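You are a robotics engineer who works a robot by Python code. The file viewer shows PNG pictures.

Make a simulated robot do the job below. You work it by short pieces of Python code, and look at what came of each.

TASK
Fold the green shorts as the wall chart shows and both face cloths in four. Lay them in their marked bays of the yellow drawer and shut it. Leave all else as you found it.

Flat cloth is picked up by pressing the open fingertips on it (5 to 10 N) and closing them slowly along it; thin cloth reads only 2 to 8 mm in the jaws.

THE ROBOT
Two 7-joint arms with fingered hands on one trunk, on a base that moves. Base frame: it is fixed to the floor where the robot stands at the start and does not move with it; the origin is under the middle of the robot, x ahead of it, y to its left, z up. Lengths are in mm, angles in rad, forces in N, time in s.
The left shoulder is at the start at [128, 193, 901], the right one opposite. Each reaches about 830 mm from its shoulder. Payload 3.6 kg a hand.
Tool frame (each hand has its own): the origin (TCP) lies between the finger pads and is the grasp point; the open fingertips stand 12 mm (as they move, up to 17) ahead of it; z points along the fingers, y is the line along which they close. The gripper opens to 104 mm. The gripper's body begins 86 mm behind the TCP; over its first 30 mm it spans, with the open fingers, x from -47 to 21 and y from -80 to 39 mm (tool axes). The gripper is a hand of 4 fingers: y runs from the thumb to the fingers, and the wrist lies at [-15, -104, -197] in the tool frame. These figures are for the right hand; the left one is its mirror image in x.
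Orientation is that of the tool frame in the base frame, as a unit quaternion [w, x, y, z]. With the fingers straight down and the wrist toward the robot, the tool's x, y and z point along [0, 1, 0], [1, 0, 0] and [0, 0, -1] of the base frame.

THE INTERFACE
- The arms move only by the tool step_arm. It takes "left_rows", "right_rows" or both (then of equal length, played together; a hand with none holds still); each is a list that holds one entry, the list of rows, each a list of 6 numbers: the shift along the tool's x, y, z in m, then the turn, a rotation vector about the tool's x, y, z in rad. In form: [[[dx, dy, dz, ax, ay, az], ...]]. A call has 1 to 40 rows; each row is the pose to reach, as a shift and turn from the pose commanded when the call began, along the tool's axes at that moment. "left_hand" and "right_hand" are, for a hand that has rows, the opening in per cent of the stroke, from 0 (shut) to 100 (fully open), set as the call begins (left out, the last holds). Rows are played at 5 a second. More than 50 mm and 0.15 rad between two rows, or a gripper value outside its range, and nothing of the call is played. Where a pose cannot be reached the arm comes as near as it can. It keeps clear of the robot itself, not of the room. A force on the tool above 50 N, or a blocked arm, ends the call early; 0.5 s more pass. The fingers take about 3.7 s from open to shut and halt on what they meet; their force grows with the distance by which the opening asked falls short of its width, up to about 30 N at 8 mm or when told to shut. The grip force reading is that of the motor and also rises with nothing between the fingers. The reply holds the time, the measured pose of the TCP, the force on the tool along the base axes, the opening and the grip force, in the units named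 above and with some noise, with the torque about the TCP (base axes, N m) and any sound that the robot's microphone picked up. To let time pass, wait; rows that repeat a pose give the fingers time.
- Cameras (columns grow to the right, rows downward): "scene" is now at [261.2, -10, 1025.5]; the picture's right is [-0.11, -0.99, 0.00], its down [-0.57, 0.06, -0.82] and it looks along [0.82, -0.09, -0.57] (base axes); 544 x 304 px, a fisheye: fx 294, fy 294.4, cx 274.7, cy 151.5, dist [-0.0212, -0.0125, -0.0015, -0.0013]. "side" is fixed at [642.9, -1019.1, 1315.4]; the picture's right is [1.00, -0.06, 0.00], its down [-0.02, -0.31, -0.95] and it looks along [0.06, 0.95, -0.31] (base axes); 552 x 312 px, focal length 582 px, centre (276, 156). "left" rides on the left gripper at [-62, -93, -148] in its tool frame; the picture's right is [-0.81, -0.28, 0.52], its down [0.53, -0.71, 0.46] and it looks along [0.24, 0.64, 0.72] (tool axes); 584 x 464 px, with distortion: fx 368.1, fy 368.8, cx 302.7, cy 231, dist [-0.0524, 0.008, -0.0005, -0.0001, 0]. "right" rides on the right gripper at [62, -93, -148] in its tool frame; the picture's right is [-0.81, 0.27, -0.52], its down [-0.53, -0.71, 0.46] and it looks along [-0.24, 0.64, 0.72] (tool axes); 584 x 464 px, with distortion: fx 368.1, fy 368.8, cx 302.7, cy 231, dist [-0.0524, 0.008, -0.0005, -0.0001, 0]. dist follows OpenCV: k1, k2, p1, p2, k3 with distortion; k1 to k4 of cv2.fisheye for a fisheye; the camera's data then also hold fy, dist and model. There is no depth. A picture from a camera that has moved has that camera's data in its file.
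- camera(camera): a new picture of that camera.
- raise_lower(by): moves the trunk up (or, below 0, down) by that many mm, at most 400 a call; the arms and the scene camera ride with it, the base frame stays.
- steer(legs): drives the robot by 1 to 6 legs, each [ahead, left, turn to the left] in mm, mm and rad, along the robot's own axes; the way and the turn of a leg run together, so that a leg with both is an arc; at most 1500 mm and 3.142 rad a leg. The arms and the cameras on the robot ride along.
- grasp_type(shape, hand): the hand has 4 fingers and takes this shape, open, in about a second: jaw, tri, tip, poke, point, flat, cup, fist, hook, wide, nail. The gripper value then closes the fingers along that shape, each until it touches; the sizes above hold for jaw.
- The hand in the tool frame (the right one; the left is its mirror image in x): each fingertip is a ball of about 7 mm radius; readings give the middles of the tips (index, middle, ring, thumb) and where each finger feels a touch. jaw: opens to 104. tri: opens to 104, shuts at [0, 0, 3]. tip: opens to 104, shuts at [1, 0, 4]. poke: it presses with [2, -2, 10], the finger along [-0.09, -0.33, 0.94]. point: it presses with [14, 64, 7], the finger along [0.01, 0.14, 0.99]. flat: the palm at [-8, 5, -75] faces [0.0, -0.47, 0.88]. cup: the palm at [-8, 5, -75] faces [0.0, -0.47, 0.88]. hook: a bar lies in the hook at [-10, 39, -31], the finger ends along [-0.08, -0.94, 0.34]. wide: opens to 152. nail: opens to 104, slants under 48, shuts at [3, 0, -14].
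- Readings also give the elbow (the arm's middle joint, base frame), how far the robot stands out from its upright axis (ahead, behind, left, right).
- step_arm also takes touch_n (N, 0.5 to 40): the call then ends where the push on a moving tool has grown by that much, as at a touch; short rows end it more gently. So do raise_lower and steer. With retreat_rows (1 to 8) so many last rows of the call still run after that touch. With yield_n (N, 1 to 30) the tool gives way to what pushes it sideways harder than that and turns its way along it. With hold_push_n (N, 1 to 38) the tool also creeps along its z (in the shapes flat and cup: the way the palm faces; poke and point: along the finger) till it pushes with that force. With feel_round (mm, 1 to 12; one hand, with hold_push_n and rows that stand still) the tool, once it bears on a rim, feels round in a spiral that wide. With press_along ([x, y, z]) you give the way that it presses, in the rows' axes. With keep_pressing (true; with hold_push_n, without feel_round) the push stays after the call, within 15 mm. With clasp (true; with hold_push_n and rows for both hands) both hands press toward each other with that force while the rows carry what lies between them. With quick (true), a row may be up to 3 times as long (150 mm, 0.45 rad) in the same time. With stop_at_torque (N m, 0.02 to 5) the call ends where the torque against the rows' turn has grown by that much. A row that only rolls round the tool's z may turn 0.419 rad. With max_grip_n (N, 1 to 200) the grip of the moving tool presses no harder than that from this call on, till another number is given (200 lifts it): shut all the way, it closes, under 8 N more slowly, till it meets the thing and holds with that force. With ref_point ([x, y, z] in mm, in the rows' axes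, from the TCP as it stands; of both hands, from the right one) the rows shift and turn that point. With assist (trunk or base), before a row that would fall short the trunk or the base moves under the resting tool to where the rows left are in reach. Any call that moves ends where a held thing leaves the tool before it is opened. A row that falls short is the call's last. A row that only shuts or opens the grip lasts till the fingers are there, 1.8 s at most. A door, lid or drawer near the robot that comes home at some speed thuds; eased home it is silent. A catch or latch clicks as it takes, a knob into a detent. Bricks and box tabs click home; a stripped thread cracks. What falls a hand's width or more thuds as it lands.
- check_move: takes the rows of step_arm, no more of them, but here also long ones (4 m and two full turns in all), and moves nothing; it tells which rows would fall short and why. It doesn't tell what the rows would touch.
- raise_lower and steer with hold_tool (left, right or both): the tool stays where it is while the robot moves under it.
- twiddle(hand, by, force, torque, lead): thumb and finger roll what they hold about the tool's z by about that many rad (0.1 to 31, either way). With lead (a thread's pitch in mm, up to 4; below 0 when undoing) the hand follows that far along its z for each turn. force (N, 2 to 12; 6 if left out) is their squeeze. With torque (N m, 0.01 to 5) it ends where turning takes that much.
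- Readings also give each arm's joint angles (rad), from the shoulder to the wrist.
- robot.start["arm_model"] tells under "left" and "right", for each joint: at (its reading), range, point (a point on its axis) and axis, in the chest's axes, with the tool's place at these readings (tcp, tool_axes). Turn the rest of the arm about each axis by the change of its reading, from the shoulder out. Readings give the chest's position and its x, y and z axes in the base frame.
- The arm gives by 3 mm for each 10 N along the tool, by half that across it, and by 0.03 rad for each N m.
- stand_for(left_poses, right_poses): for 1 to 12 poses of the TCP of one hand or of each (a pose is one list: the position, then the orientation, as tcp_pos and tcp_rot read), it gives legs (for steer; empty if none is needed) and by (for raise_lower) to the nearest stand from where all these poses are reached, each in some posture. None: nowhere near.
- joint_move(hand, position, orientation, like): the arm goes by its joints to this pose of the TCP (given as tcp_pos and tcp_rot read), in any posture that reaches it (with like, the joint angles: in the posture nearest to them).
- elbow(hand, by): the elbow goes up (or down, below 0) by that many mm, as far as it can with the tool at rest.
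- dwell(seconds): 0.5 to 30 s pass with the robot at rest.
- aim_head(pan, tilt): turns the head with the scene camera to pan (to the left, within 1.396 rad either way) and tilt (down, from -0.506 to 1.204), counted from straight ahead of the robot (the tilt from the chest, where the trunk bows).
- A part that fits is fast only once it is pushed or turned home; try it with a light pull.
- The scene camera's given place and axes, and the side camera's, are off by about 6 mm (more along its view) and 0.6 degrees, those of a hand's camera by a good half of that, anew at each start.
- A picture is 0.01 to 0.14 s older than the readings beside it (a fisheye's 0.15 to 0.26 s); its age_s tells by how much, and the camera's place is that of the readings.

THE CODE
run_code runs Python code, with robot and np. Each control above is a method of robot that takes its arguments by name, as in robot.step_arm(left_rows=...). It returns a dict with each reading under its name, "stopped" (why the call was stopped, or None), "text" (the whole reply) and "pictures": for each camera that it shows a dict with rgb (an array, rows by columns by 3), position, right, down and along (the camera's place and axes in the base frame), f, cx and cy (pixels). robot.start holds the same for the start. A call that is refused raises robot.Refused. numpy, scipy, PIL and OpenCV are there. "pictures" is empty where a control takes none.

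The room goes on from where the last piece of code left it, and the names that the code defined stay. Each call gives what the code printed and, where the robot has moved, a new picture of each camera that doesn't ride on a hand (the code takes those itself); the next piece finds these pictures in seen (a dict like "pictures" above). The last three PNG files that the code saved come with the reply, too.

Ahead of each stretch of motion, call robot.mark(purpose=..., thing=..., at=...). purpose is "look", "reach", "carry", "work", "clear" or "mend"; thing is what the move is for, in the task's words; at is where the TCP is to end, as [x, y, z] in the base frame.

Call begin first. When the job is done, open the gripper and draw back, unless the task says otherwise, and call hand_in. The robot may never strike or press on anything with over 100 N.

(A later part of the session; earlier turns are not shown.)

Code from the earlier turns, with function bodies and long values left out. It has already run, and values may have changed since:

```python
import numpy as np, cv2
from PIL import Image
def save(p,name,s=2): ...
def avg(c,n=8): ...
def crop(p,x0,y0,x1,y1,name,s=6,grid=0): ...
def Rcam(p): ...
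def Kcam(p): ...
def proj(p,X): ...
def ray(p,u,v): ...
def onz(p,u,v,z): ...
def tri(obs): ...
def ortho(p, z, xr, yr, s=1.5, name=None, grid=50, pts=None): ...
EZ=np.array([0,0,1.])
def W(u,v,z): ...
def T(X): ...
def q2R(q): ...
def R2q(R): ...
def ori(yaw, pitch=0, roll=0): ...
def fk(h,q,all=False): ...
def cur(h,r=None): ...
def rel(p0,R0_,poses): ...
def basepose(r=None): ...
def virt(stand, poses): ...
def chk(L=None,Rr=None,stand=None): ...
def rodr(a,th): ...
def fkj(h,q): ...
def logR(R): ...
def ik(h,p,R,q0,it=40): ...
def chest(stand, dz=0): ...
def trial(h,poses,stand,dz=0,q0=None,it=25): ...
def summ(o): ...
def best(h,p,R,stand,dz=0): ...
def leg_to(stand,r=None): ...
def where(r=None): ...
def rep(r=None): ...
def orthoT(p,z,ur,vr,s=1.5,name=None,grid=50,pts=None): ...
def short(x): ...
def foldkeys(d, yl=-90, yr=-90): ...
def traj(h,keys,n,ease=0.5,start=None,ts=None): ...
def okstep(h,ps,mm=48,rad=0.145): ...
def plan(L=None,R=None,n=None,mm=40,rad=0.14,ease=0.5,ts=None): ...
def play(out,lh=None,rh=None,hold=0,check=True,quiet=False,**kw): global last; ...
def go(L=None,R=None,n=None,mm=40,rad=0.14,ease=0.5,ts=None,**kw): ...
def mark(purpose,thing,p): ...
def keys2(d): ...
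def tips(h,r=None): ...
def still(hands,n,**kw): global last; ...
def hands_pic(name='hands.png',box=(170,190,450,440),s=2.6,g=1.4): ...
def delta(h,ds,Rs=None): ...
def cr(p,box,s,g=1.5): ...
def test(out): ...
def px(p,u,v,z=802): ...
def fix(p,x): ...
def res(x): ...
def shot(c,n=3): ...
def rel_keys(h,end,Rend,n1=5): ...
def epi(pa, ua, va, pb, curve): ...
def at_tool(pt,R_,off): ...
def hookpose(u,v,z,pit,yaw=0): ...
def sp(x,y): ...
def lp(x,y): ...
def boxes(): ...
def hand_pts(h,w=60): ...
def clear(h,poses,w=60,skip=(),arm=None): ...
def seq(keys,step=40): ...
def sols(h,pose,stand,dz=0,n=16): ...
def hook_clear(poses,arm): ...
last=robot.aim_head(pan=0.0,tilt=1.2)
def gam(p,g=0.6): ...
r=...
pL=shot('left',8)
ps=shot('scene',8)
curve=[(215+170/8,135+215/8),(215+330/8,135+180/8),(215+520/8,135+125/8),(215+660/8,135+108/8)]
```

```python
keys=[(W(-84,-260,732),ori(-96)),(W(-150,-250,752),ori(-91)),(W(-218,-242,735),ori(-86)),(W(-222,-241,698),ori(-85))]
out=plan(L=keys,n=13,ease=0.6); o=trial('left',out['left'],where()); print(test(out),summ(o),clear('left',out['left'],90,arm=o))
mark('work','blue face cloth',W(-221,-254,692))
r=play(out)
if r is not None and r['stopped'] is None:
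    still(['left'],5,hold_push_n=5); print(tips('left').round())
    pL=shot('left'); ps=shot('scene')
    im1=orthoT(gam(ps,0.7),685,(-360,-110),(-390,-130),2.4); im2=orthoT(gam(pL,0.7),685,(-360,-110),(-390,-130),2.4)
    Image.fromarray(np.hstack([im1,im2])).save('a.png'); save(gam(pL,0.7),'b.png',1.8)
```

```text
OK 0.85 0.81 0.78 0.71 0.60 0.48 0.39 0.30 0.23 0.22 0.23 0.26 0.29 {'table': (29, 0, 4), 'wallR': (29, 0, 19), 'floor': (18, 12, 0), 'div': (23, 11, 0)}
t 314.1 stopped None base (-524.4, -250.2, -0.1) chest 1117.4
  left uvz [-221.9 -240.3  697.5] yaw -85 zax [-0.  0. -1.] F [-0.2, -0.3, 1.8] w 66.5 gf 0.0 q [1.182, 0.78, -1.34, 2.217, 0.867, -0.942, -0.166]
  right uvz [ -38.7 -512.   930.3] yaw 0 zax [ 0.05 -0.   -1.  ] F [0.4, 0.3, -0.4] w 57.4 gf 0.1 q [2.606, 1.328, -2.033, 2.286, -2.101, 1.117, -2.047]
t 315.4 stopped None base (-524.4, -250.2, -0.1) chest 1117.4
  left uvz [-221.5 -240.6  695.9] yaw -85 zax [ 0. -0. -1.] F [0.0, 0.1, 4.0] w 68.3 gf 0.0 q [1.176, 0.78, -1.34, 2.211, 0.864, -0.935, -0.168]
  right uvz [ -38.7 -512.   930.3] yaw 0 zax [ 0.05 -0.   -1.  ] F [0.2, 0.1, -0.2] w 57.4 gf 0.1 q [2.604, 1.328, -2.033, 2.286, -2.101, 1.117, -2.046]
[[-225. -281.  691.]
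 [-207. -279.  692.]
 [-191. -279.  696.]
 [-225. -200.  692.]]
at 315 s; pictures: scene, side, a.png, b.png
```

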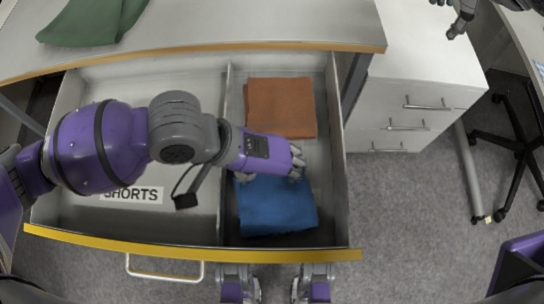

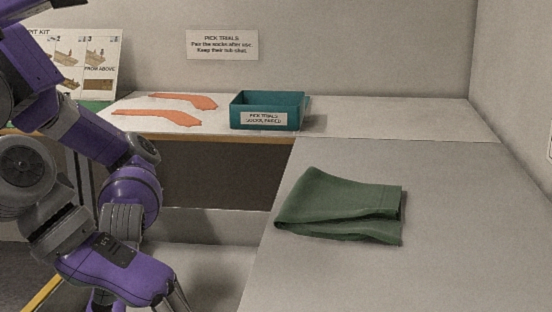

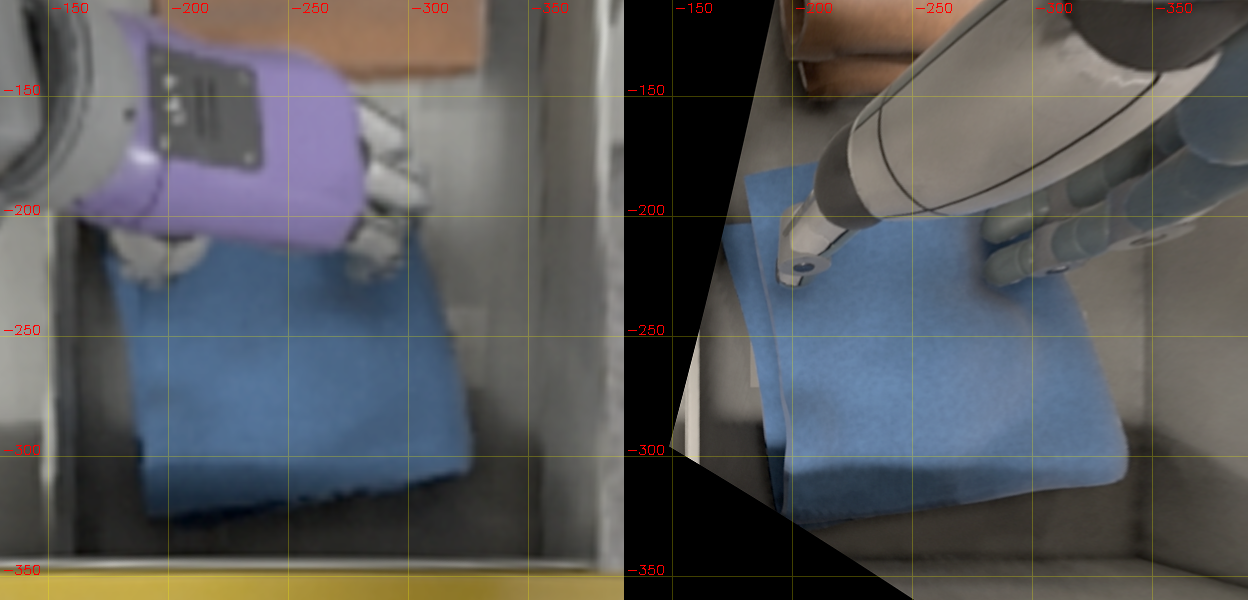

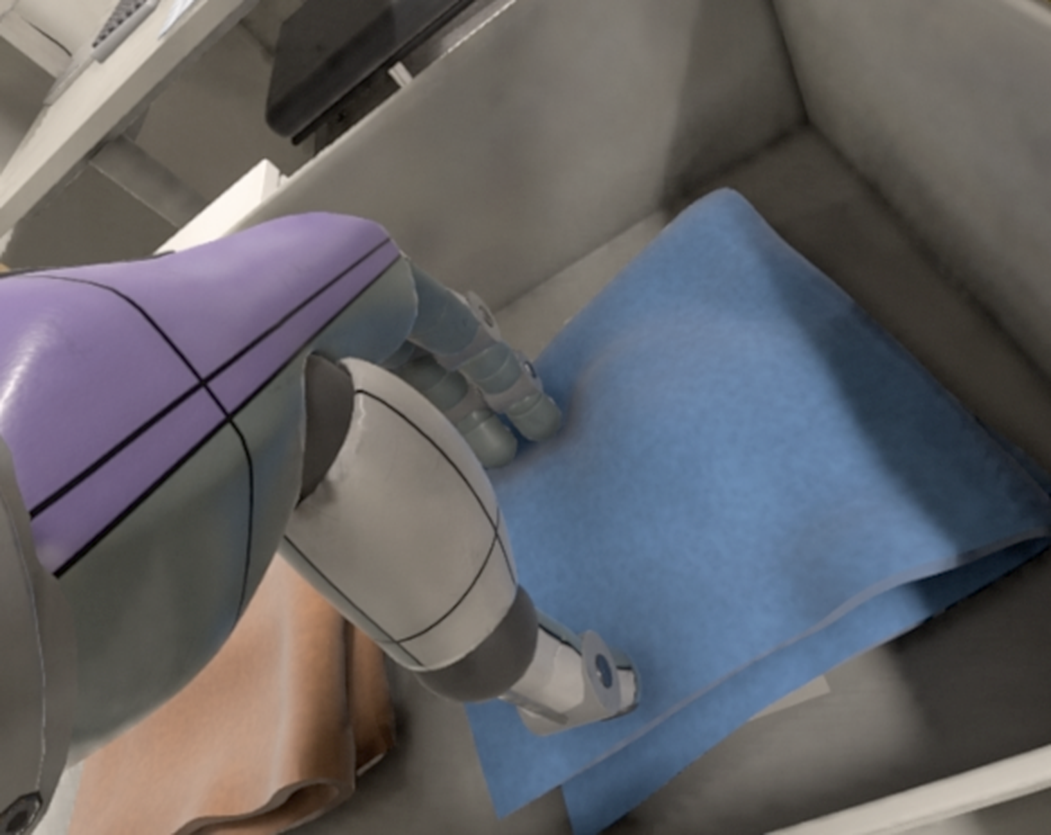

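```python
p,R_=cur('left'); y=R_[:,1].copy(); y[2]=0
ps_=[(p+y*13*min(1,(i+1)/5)-EZ*0.0,ori(-85,min(3,1.5*(i+1)))) for i in range(6)]
r=play({'left':ps_},lh=90,hold_push_n=5); print(tips('left').round())
pL=shot('left'); ps=shot('scene')
im1=orthoT(gam(ps,0.7),685,(-360,-110),(-390,-130),2.4); im2=orthoT(gam(pL,0.7),685,(-360,-110),(-390,-130),2.4)
Image.fromarray(np.hstack([im1,im2])).save('a.png'); save(gam(pL,0.7),'b.png',1.8)
```

```text
t 317.1 stopped None base (-524.4, -250.2, -0.1) chest 1117.4
  left uvz [-220.6 -254.5  692.3] yaw -85 zax [ 0.   -0.05 -1.  ] F [-0.4, -1.3, 3.8] w 94.8 gf 8.4 q [1.161, 0.761, -1.342, 2.18, 0.874, -0.874, -0.202]
  right uvz [ -38.8 -512.   930.3] yaw 0 zax [ 0.05 -0.   -1.  ] F [0.0, 0.0, -0.2] w 57.4 gf 0.0 q [2.604, 1.328, -2.033, 2.286, -2.101, 1.117, -2.046]
[[-222. -308.  690.]
 [-205. -306.  690.]
 [-190. -303.  694.]
 [-225. -208.  685.]]
at 318 s; pictures: scene, side, a.png, b.png
```

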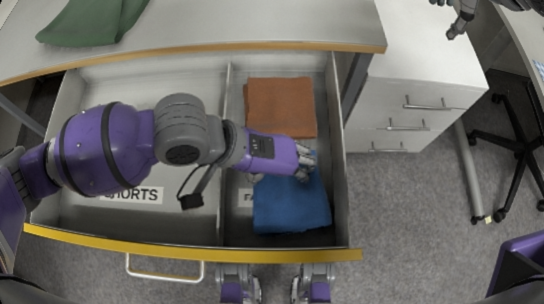

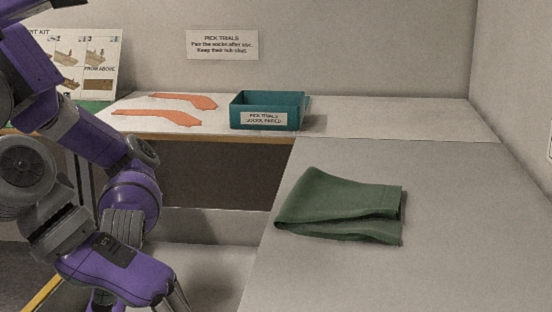

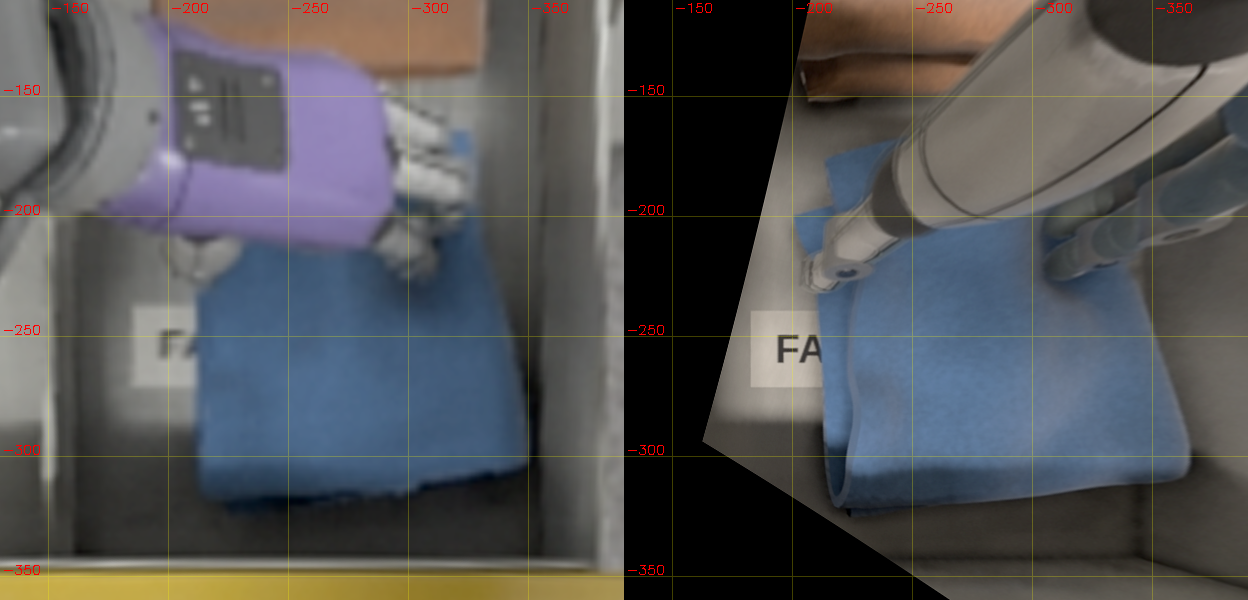

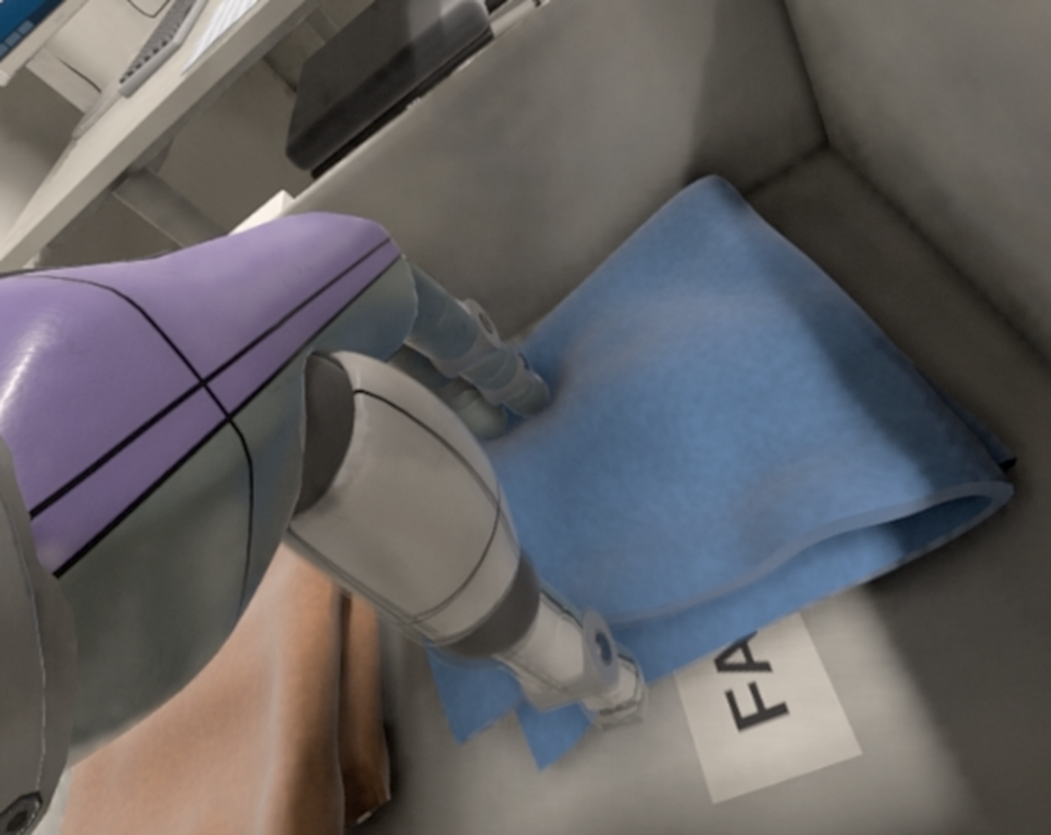

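```python
keys=[(W(-218,-254,730),ori(-86,2)),(W(-150,-256,750),ori(-92)),(W(-84,-258,742),ori(-100))]
out=plan(L=keys,n=9,ease=0.6); o=trial('left',out['left'],where()); print(test(out),summ(o),clear('left',out['left'],90,arm=o))
mark('clear','blue face cloth',keys[-1][0])
r=play(out,lh=70)
pL=shot('left',8); ps=shot('scene',8)
save(gam(pL,0.6),'a.png',1.9)
orthoT(gam(ps,0.65),688,(-370,50),(-390,-110),2.2,'b.png')
```

```text
OK 0.29 0.25 0.25 0.31 0.42 0.53 0.64 0.73 0.79 {'wallR': (32, 8, 18), 'floor': (23, 0, 0), 'div': (37, 1, 0)}
t 318.7 stopped stopped in row 4 (left hand): the held thing left the tool; the commanded pose is now the measured one base (-524.4, -250.2, -0.1) chest 1117.3
  left uvz [-194.8 -253.6  741.6] yaw -88 zax [ 0.   -0.02 -1.  ] F [-0.3, -0.1, 0.0] w 68.2 gf 0.1 q [1.302, 0.738, -1.288, 2.21, 1.047, -1.011, -0.227]
  right uvz [ -38.2 -512.1  930. ] yaw 0 zax [ 0.05 -0.   -1.  ] F [0.2, 0.5, -0.4] w 57.4 gf 0.1 q [2.606, 1.328, -2.033, 2.286, -2.101, 1.117, -2.046]
at 319 s; pictures: scene, side, a.png, b.png
```

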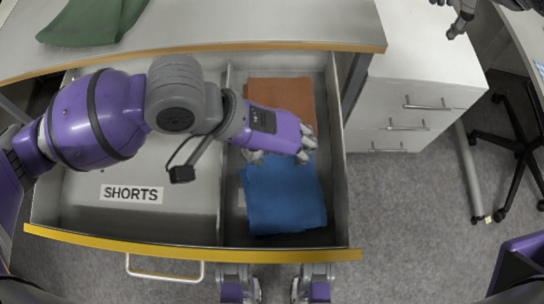

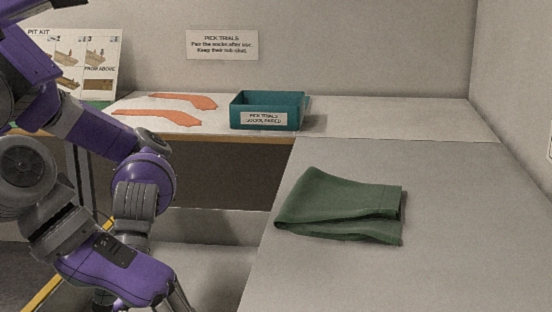

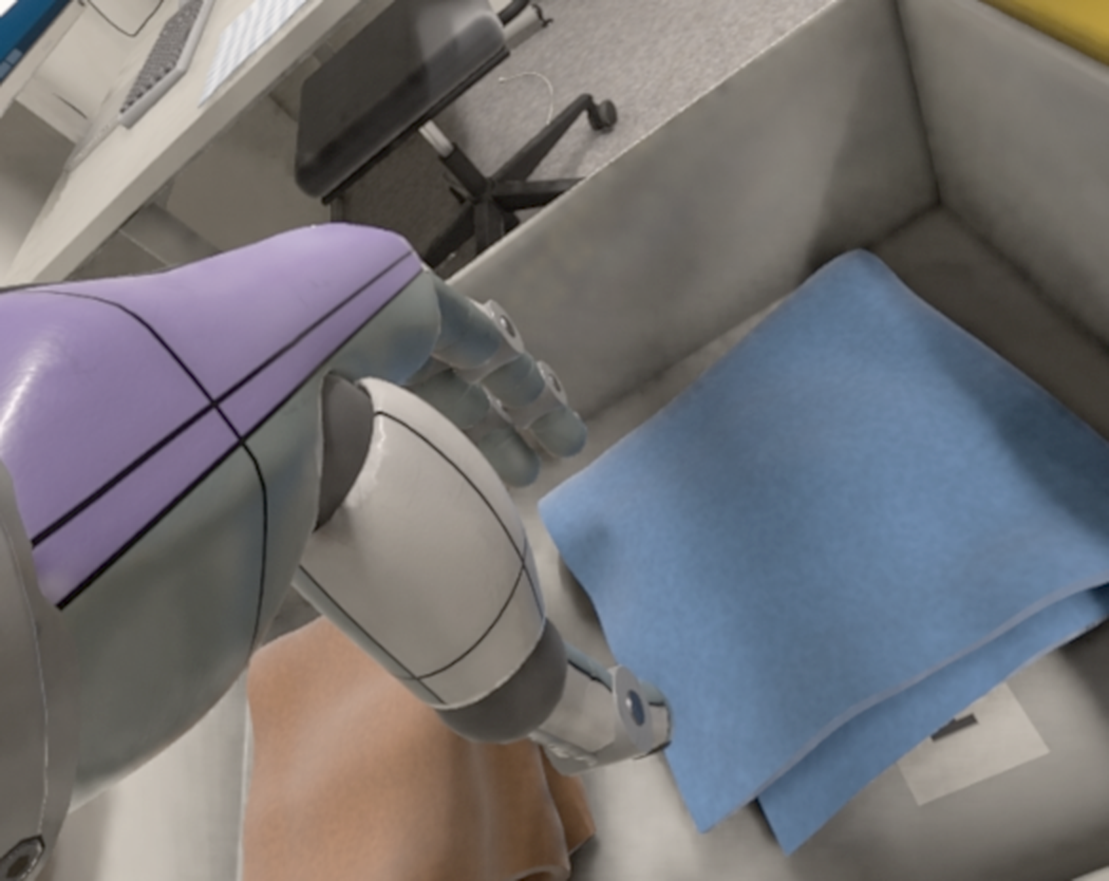

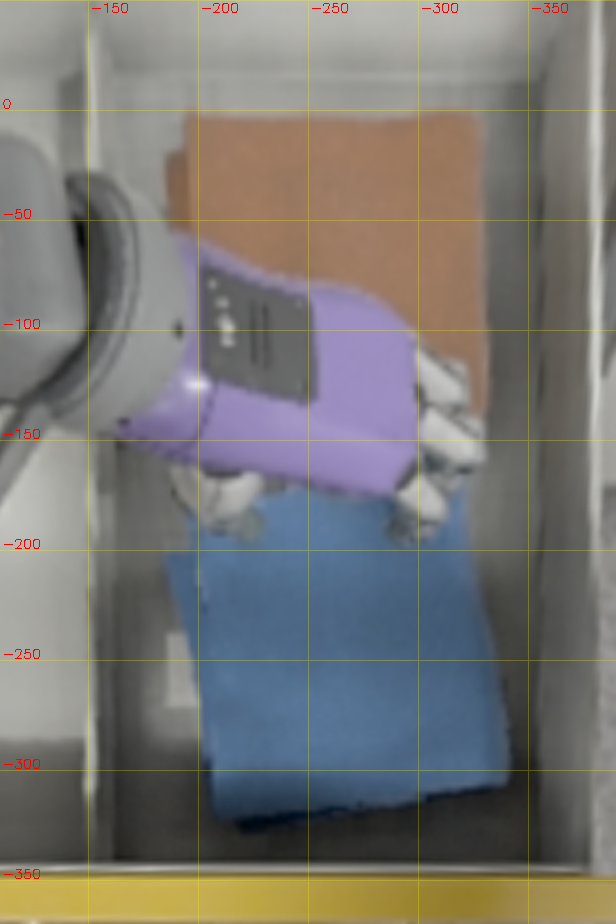

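```python
keys=[(W(-140,-256,750),ori(-94)),(W(-84,-258,748),ori(-100))]
r=go(L=keys,n=6)
pL=shot('left',8); ps=shot('scene',8)
save(gam(pL,0.6),'a.png',1.9)
orthoT(gam(ps,0.65),688,(-370,50),(-390,-110),2.2,'b.png')
Image.fromarray(cr(gam(pL,0.45),(384,60,584,360),3.5,1)).save('c.png')
```

```text
t 320.3 stopped None base (-524.4, -250.2, -0.1) chest 1117.3
  left uvz [ -84.1 -257.7  748.5] yaw -100 zax [-0.01 -0.   -1.  ] F [-0.2, -0.4, -0.2] w 70.6 gf 0.0 q [1.494, 0.55, -1.232, 1.714, 1.482, -1.129, -0.777]
  right uvz [ -38.4 -512.1  930.1] yaw 0 zax [ 0.05 -0.   -1.  ] F [0.3, 0.1, -0.2] w 57.4 gf 0.1 q [2.606, 1.328, -2.033, 2.286, -2.101, 1.117, -2.046]
at 320 s; pictures: scene, side, a.png, b.png, c.png
```

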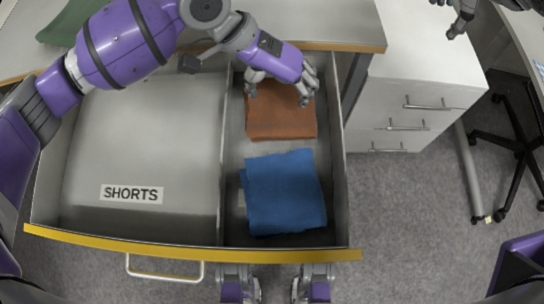

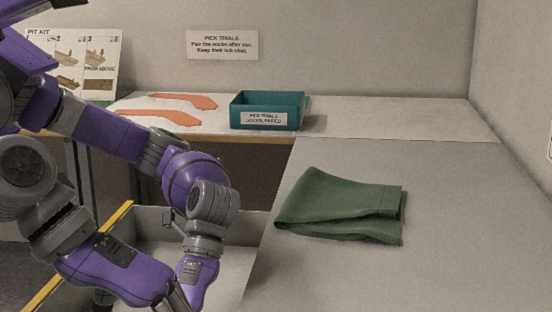

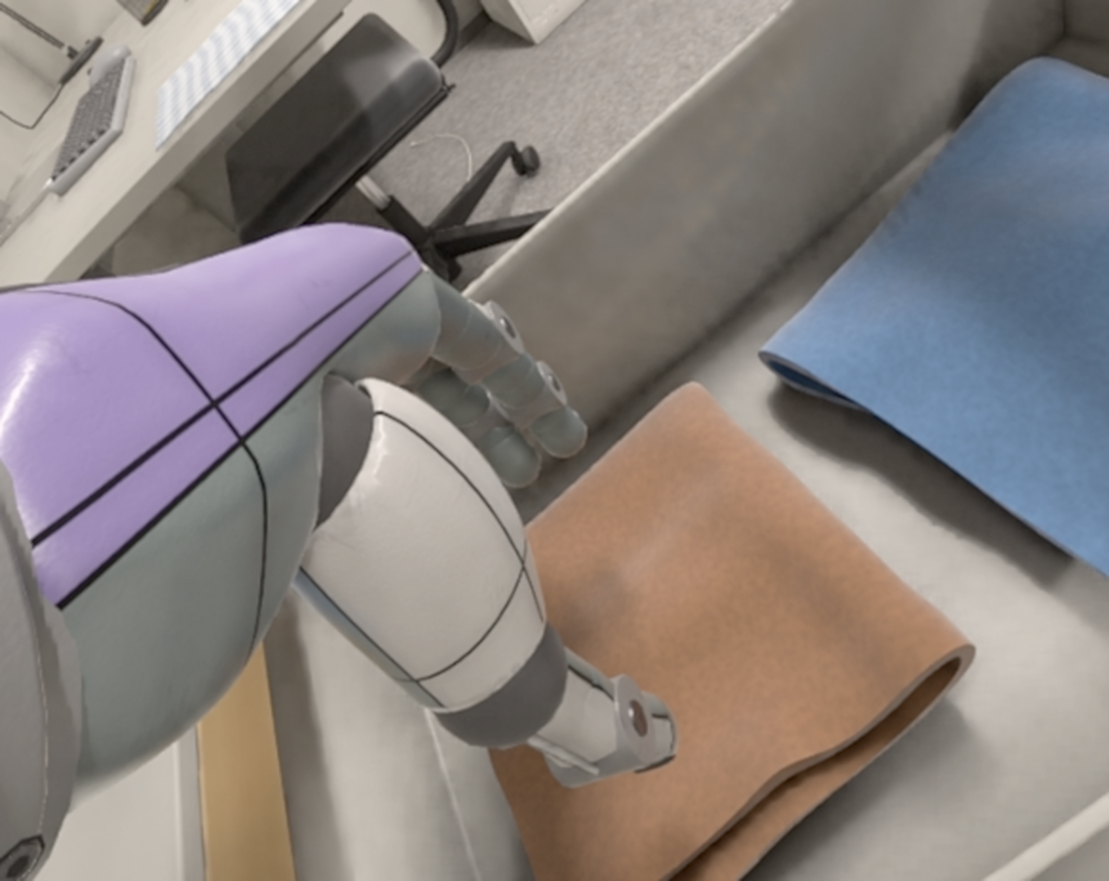

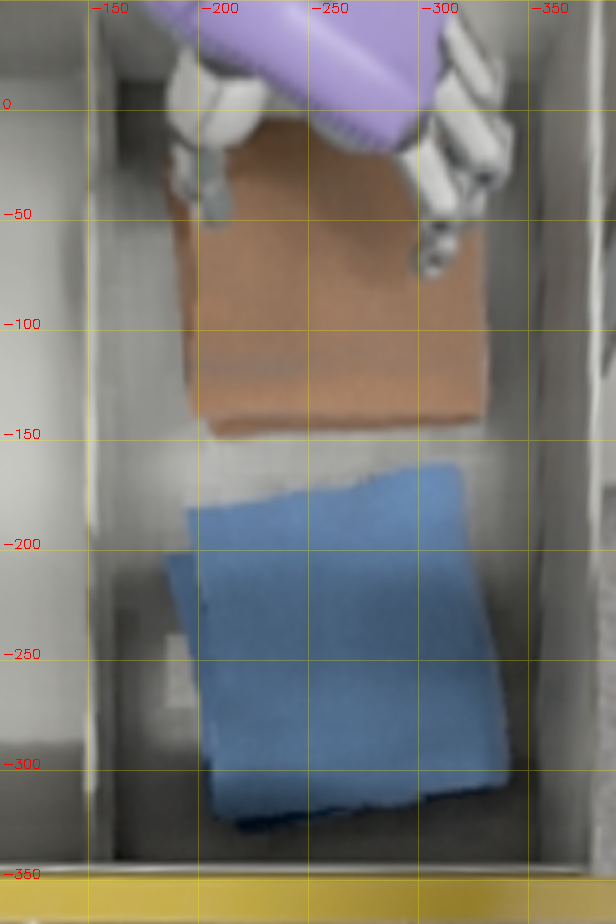

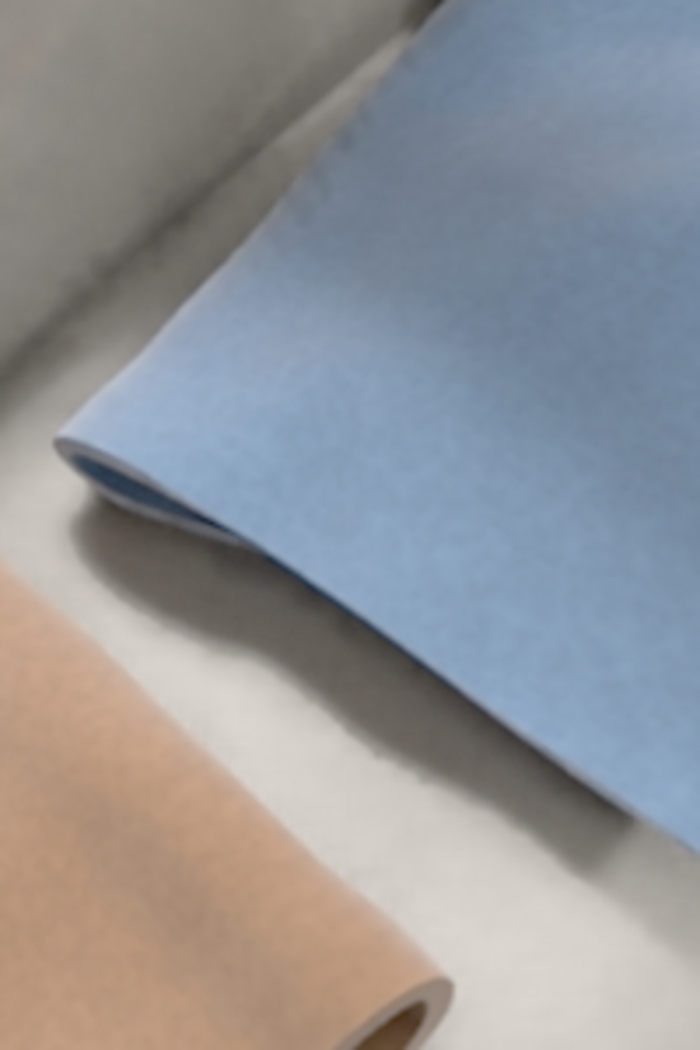

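```python
def uv_from_ortho(p,z,uu,vv): return proj(p,np.array([W(uu,vv,z)]))[0]
curve=[tuple(uv_from_ortho(ps,688,a,b)) for a,b in [(-182,-195),(-176,-230),(-170,-265),(-162,-295),(-161,-318)]]
for a in [(55,442),(100,450),(180,500),(260,555),(400,650),(520,735),(620,808),(698,855)]:
    a2=(384+a[0]/3.5,60+a[1]/3.5); print(a,epi(pL,a2[0],a2[1],ps,curve))
for a in [(110,495),(180,525),(245,547)]:
    a2=(384+a[0]/3.5,60+a[1]/3.5); print('bottom',T(onz(pL,a2[0],a2[1],672)).round(),T(onz(pL,a2[0],a2[1],685)).round())
orthoT(gam(pL,0.6),670,(-340,-100),(-380,-140),3.5,'a.png')
```

```text
(55, 442) (array([-163.8, -316.4,  694.9]), np.float64(0.0))
(100, 450) (array([-167. , -302.8,  701.6]), np.float64(0.2))
(180, 500) (array([-169.8, -283.7,  701.1]), np.float64(0.1))
(260, 555) (array([-172.6, -268. ,  696.9]), np.float64(0.1))
(400, 650) (array([-176.4, -241.3,  693.9]), np.float64(0.2))
(520, 735) (array([-179. , -220.8,  691.3]), np.float64(0.2))
(620, 808) (array([-180.8, -205.1,  689.5]), np.float64(0.2))
(698, 855) (array([-182.9, -194.6,  688.9]), np.float64(0.4))
bottom [-168. -315.  672.] [-165. -306.  685.]
bottom [-173. -298.  672.] [-170. -290.  685.]
bottom [-178. -285.  672.] [-175. -278.  685.]
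at 320 s; pictures: a.png
```

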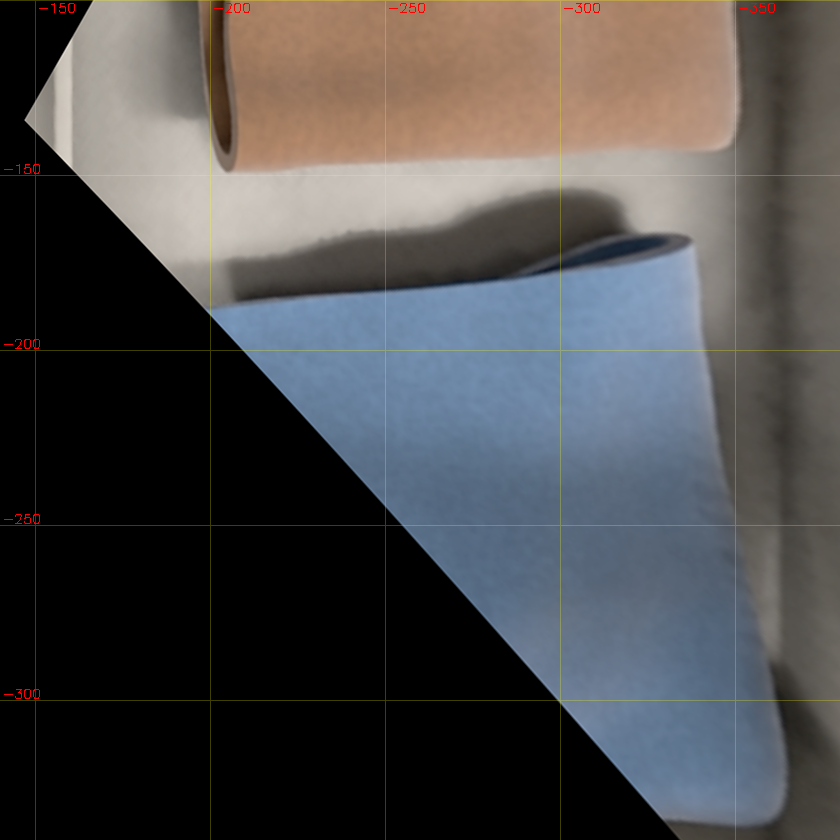

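```python
qL=np.array(last['left_joint angles']); qR=np.array(last['right_joint angles'])
def pair(u,v,z,yaw,pit,half=100):
    d=np.array([np.sin(np.radians(-yaw)),np.cos(np.radians(yaw))])
    return (W(u+half*d[0],v+half*d[1],z),ori(yaw,pit)),(W(u-half*d[0],v-half*d[1],z),ori(yaw,pit))
K=[(55,197,900,-12,10),(55,197,818,-12,10),(45,180,900,-9,8),(10,110,985,-4,5),(-60,45,985,0,0),(-55,43,915,0,0),(-130,43,830,0,-6),(-220,43,745,0,-12),(-285,43,700,0,-16),(-285,43,800,0,-16)]
for st in [(-600,110,0),(-625,110,0),(-650,110,0)]:
    print(st)
    for i,h in enumerate(('left','right')):
        ps_=seq([pair(*k)[i] for k in K],70)
        for nm,q0 in (('q6<0',[1.6,0.5,-0.8,1.5,0.7,-1.45,0.6]),('q6>0',[2.3,0.8,-1.95,1.6,-2.15,1.0,-1.9])):
            o=trial(h,ps_,st,q0=q0); print(' ',h,nm,summ(o), 'elb',min(T(x[3][3])[2] for x in o).round(),o[-2][0].round(1))
        print('   ',clear(h,ps_,40,arm=o))
```

```text
(-600, 110, 0)
  left q6<0 0.81 0.99 0.72 0.38 0.27 0.43 0.39 0.27 0.22 0.03 elb 950.0 [ 1.6  0.5 -1.9  2.3  0.5 -1.6  1.9]
  left q6>0 0.69 0.58 0.71 0.64 0.53 0.57 0.39 0.27 0.22 0.04 elb 1004.0 [ 1.8  0.5 -2.   2.3 -2.5  1.5 -1.1]
    {'table': (2, 1, 0), 'front': (12, 8, 2), 'floor': (13, 8, 11)}
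  right q6<0 0.33 0.48 0.39 0.37 0.42 0.45 0.26 0.13 0.08    X elb 961.0 [ 1.4  1.1 -1.6  2.4  0.4 -1.4  1.5]
  right q6>0 0.58 0.44 0.60 0.57 0.46 0.45 0.26 0.13 0.08    X elb 1008.0 [ 1.6  1.1 -1.8  2.4 -2.7  1.3 -1.6]
    {'table': (2, 1, 0), 'front': (12, 8, 2), 'floor': (13, 8, 11), 'handle': (44, 8, 0)}
(-625, 110, 0)
  left q6<0 0.84 0.99 0.75 0.42 0.27 0.44 0.46 0.34 0.28 0.11 elb 954.0 [ 1.6  0.6 -1.8  2.2  0.6 -1.6  1.8]
  left q6>0 0.61 0.67 0.73 0.63 0.57 0.66 0.48 0.34 0.28 0.11 elb 1007.0 [ 1.8  0.5 -2.   2.2 -2.5  1.4 -1.2]
    {'table': (2, 1, 0), 'front': (12, 8, 2), 'floor': (13, 8, 11)}
  right q6<0 0.39 0.55 0.44 0.39 0.42 0.55 0.36 0.21 0.15    X elb 963.0 [ 1.4  1.1 -1.5  2.4  0.5 -1.3  1.4]
  right q6>0 0.59 0.46 0.62 0.58 0.56 0.55 0.36 0.21 0.15    X elb 1012.0 [ 1.6  1.1 -1.8  2.4 -2.6  1.3 -1.6]
    {'table': (2, 1, 0), 'front': (12, 8, 2), 'floor': (13, 8, 11), 'handle': (44, 8, 0)}
(-650, 110, 0)
  left q6<0 0.89 0.92 0.80 0.46 0.29 0.45 0.47 0.42 0.35 0.18 elb 957.0 [ 1.6  0.6 -1.7  2.2  0.6 -1.5  1.7]
  left q6>0 0.50 0.60 0.65 0.62 0.60 0.71 0.58 0.42 0.35 0.18 elb 1011.0 [ 1.8  0.5 -2.   2.2 -2.5  1.4 -1.3]
    {'table': (2, 1, 0), 'front': (12, 8, 2), 'floor': (13, 8, 11)}
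  right q6<0 0.47 0.57 0.50 0.42 0.42 0.58 0.46 0.30 0.22 0.04 elb 968.0 [ 1.4  1.  -1.5  2.3  0.5 -1.3  1.4]
  right q6>0 0.61 0.49 0.64 0.59 0.61 0.66 0.46 0.30 0.22 0.04 elb 1016.0 [ 1.7  1.  -1.8  2.3 -2.6  1.2 -1.6]
    {'table': (2, 1, 0), 'front': (12, 8, 2), 'floor': (13, 8, 11), 'handle': (44, 8, 0)}
at 320 s; pictures: none, as the robot has not moved
```

```python
pr,Rr_=cur('right')
L=[(W(-100,-245,830),ori(-88,0)),(W(-30,-140,895),ori(-50,5)),(W(150,-45,905),ori(-12,10))]
Rk=[(pr+np.array([5,5,0.]),Rr_),(W(15,-410,922),ori(-5,6)),(W(108,-242,905),ori(-12,10))]
out=plan(L=L,R=Rk,mm=42,ts=[0,0.24,0.58,1]); print(len(out['left']),test(out))
for h in out:
    o=trial(h,out[h],where()); print(h,summ(o),clear(h,out[h],70,arm=o))
mark('reach','green shorts',W(30,295,905))
r=play(out,lh=50,rh=50)
if r is not None and r['stopped'] is None:
    last=robot.steer(legs=[leg_to((-645,90,0))]); rep()
    last=robot.aim_head(pan=0.1,tilt=0.85)
    pL=shot('left'); pR=shot('right'); ps=shot('scene'); pd=shot('side')
    Image.fromarray(np.hstack([cr(pL,(0,0,584,464),1.15,1.3),cr(pR,(0,0,584,464),1.15,1.2)])).save('a.png')
    Image.fromarray(np.hstack([orthoT(gam(p_,0.7),815,(-40,320),(-10,400),1.6) for p_ in (pL,pR)])).save('b.png')
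    Image.fromarray(cr(pd,(240,110,430,270),5,1.3)).save('c.png')
```

```text
19 OK
left 0.74 0.68 0.63 0.57 0.52 0.46 0.40 0.37 0.37 0.38 0.41 0.45 0.50 0.57 0.64 0.72 0.79 0.87 0.93 {'wallR': (44, 0, 18)}
right 0.22 0.22 0.22 0.23 0.23 0.23 0.23 0.24 0.27 0.31 0.36 0.42 0.48 0.53 0.54 0.55 0.57 0.58 0.59 {}
t 324.5 stopped None base (-524.4, -250.2, -0.1) chest 1117.6
  left uvz [149.2 -45.6 907.3] yaw -12 zax [ 0.18 -0.04 -0.98] F [0.1, -0.2, -0.3] w 51.6 gf 0.0 q [1.682, 0.785, -0.97, 1.573, 0.885, -1.079, 0.483]
  right uvz [ 107.8 -241.9  904.5] yaw -12 zax [ 0.17 -0.03 -0.99] F [0.4, -0.2, -0.4] w 51.1 gf 0.1 q [2.318, 0.229, -1.899, 1.56, -2.231, 1.321, -1.417]
t 327.8 stopped None base (-641.5, 84.1, 0.1) chest 1117.6
  left uvz [ 27.9 293.5 906.8] yaw -12 zax [ 0.18 -0.04 -0.98] F [-0.1, 0.1, -0.3] w 51.6 gf 0.0 q [1.681, 0.787, -0.97, 1.578, 0.881, -1.077, 0.485]
  right uvz [-12.8  97.3 905.2] yaw -12 zax [ 0.17 -0.03 -0.98] F [0.5, 0.1, -0.4] w 51.1 gf 0.1 q [2.32, 0.229, -1.899, 1.562, -2.231, 1.321, -1.415]
at 329 s; pictures: scene, side, a.png, b.png, c.png
```

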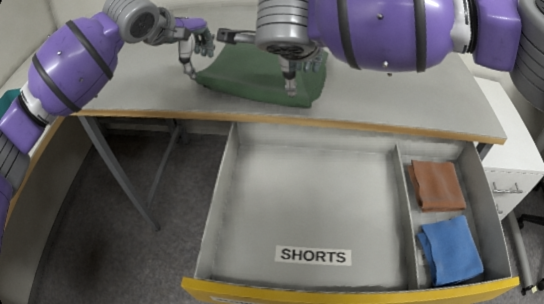

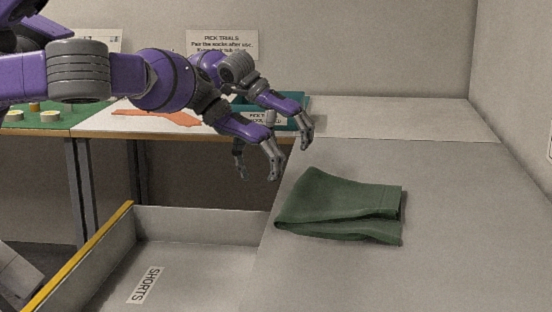

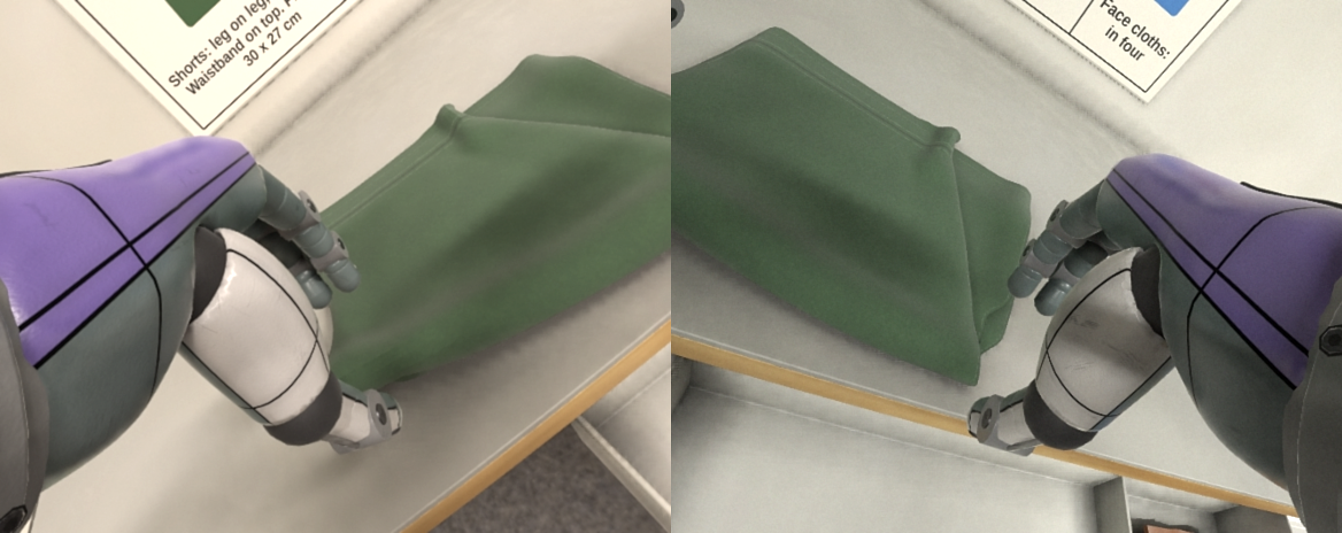

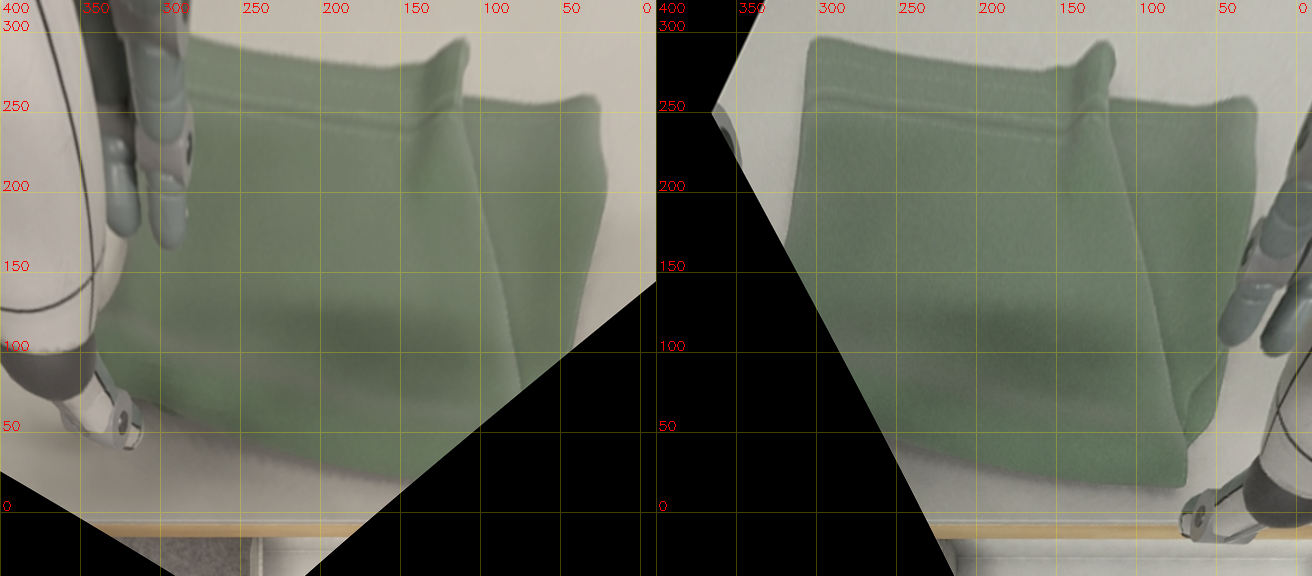

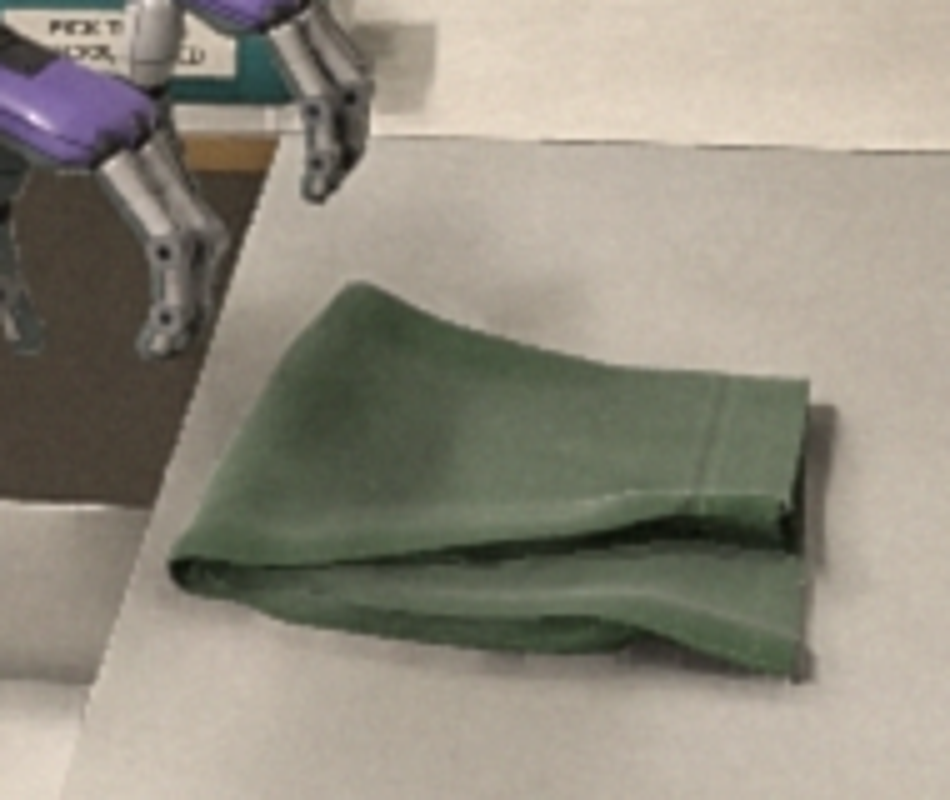

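```python
L=[(W(72,298,868),ori(-15,10)),(W(83,299,822),ori(-16,10))]
Rk=[(W(24,108,866),ori(-8,10)),(W(33,111,822),ori(-7,10))]
mark('reach','green shorts',W(83,299,815))
r=go(L=L,R=Rk,n=9,ease=0.7,lh=47,rh=44)
if r is not None and r['stopped'] is None:
    still(['left','right'],7,hold_push_n=7)
    print(tips('left').round(),tips('right').round())
    pL=shot('left'); pR=shot('right'); pd=shot('side')
    Image.fromarray(np.hstack([cr(pL,(200,150,530,450),2,1.4),cr(pR,(80,150,410,450),2,1.3)])).save('a.png')
    Image.fromarray(cr(pd,(240,110,430,270),5,1.3)).save('c.png')
```

```text
t 332.0 stopped None base (-642.4, 86.3, 0.0) chest 1117.6
  left uvz [ 83.1 300.6 822.1] yaw -16 zax [ 0.17 -0.05 -0.98] F [0.1, -0.2, -0.3] w 48.7 gf 0.1 q [1.634, 0.613, -0.984, 1.141, 0.977, -0.827, 0.152]
  right uvz [ 32.7 112.2 822.2] yaw -7 zax [ 0.17 -0.02 -0.98] F [0.3, 0.1, -0.5] w 45.0 gf 0.1 q [2.14, 0.115, -1.958, 1.253, -2.335, 1.086, -1.511]
t 333.9 stopped None base (-642.4, 86.2, 0.0) chest 1117.7
  left uvz [ 83.6 299.  818.5] yaw -16 zax [ 0.16 -0.05 -0.99] F [-1.0, -0.1, 7.3] w 49.0 gf 0.0 q [1.632, 0.6, -0.984, 1.122, 0.979, -0.82, 0.143]
  right uvz [ 34.  112.3 817. ] yaw -7 zax [ 0.17 -0.02 -0.99] F [-0.7, -0.2, 6.8] w 46.4 gf 0.0 q [2.126, 0.108, -1.962, 1.229, -2.337, 1.072, -1.517]
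  left_touch : [None, None, None, [-3.6, -35.5, 11.9]]
  right_touch : [None, None, None, [4.1, -34.6, 11.2]]
[[113. 285. 820.]
 [117. 301. 820.]
 [121. 317. 824.]
 [ 54. 307. 810.]] [[ 65. 114. 819.]
 [ 63.  98. 818.]
 [ 61.  80. 821.]
 [  4. 116. 808.]]
at 334 s; pictures: scene, side, a.png, c.png
```

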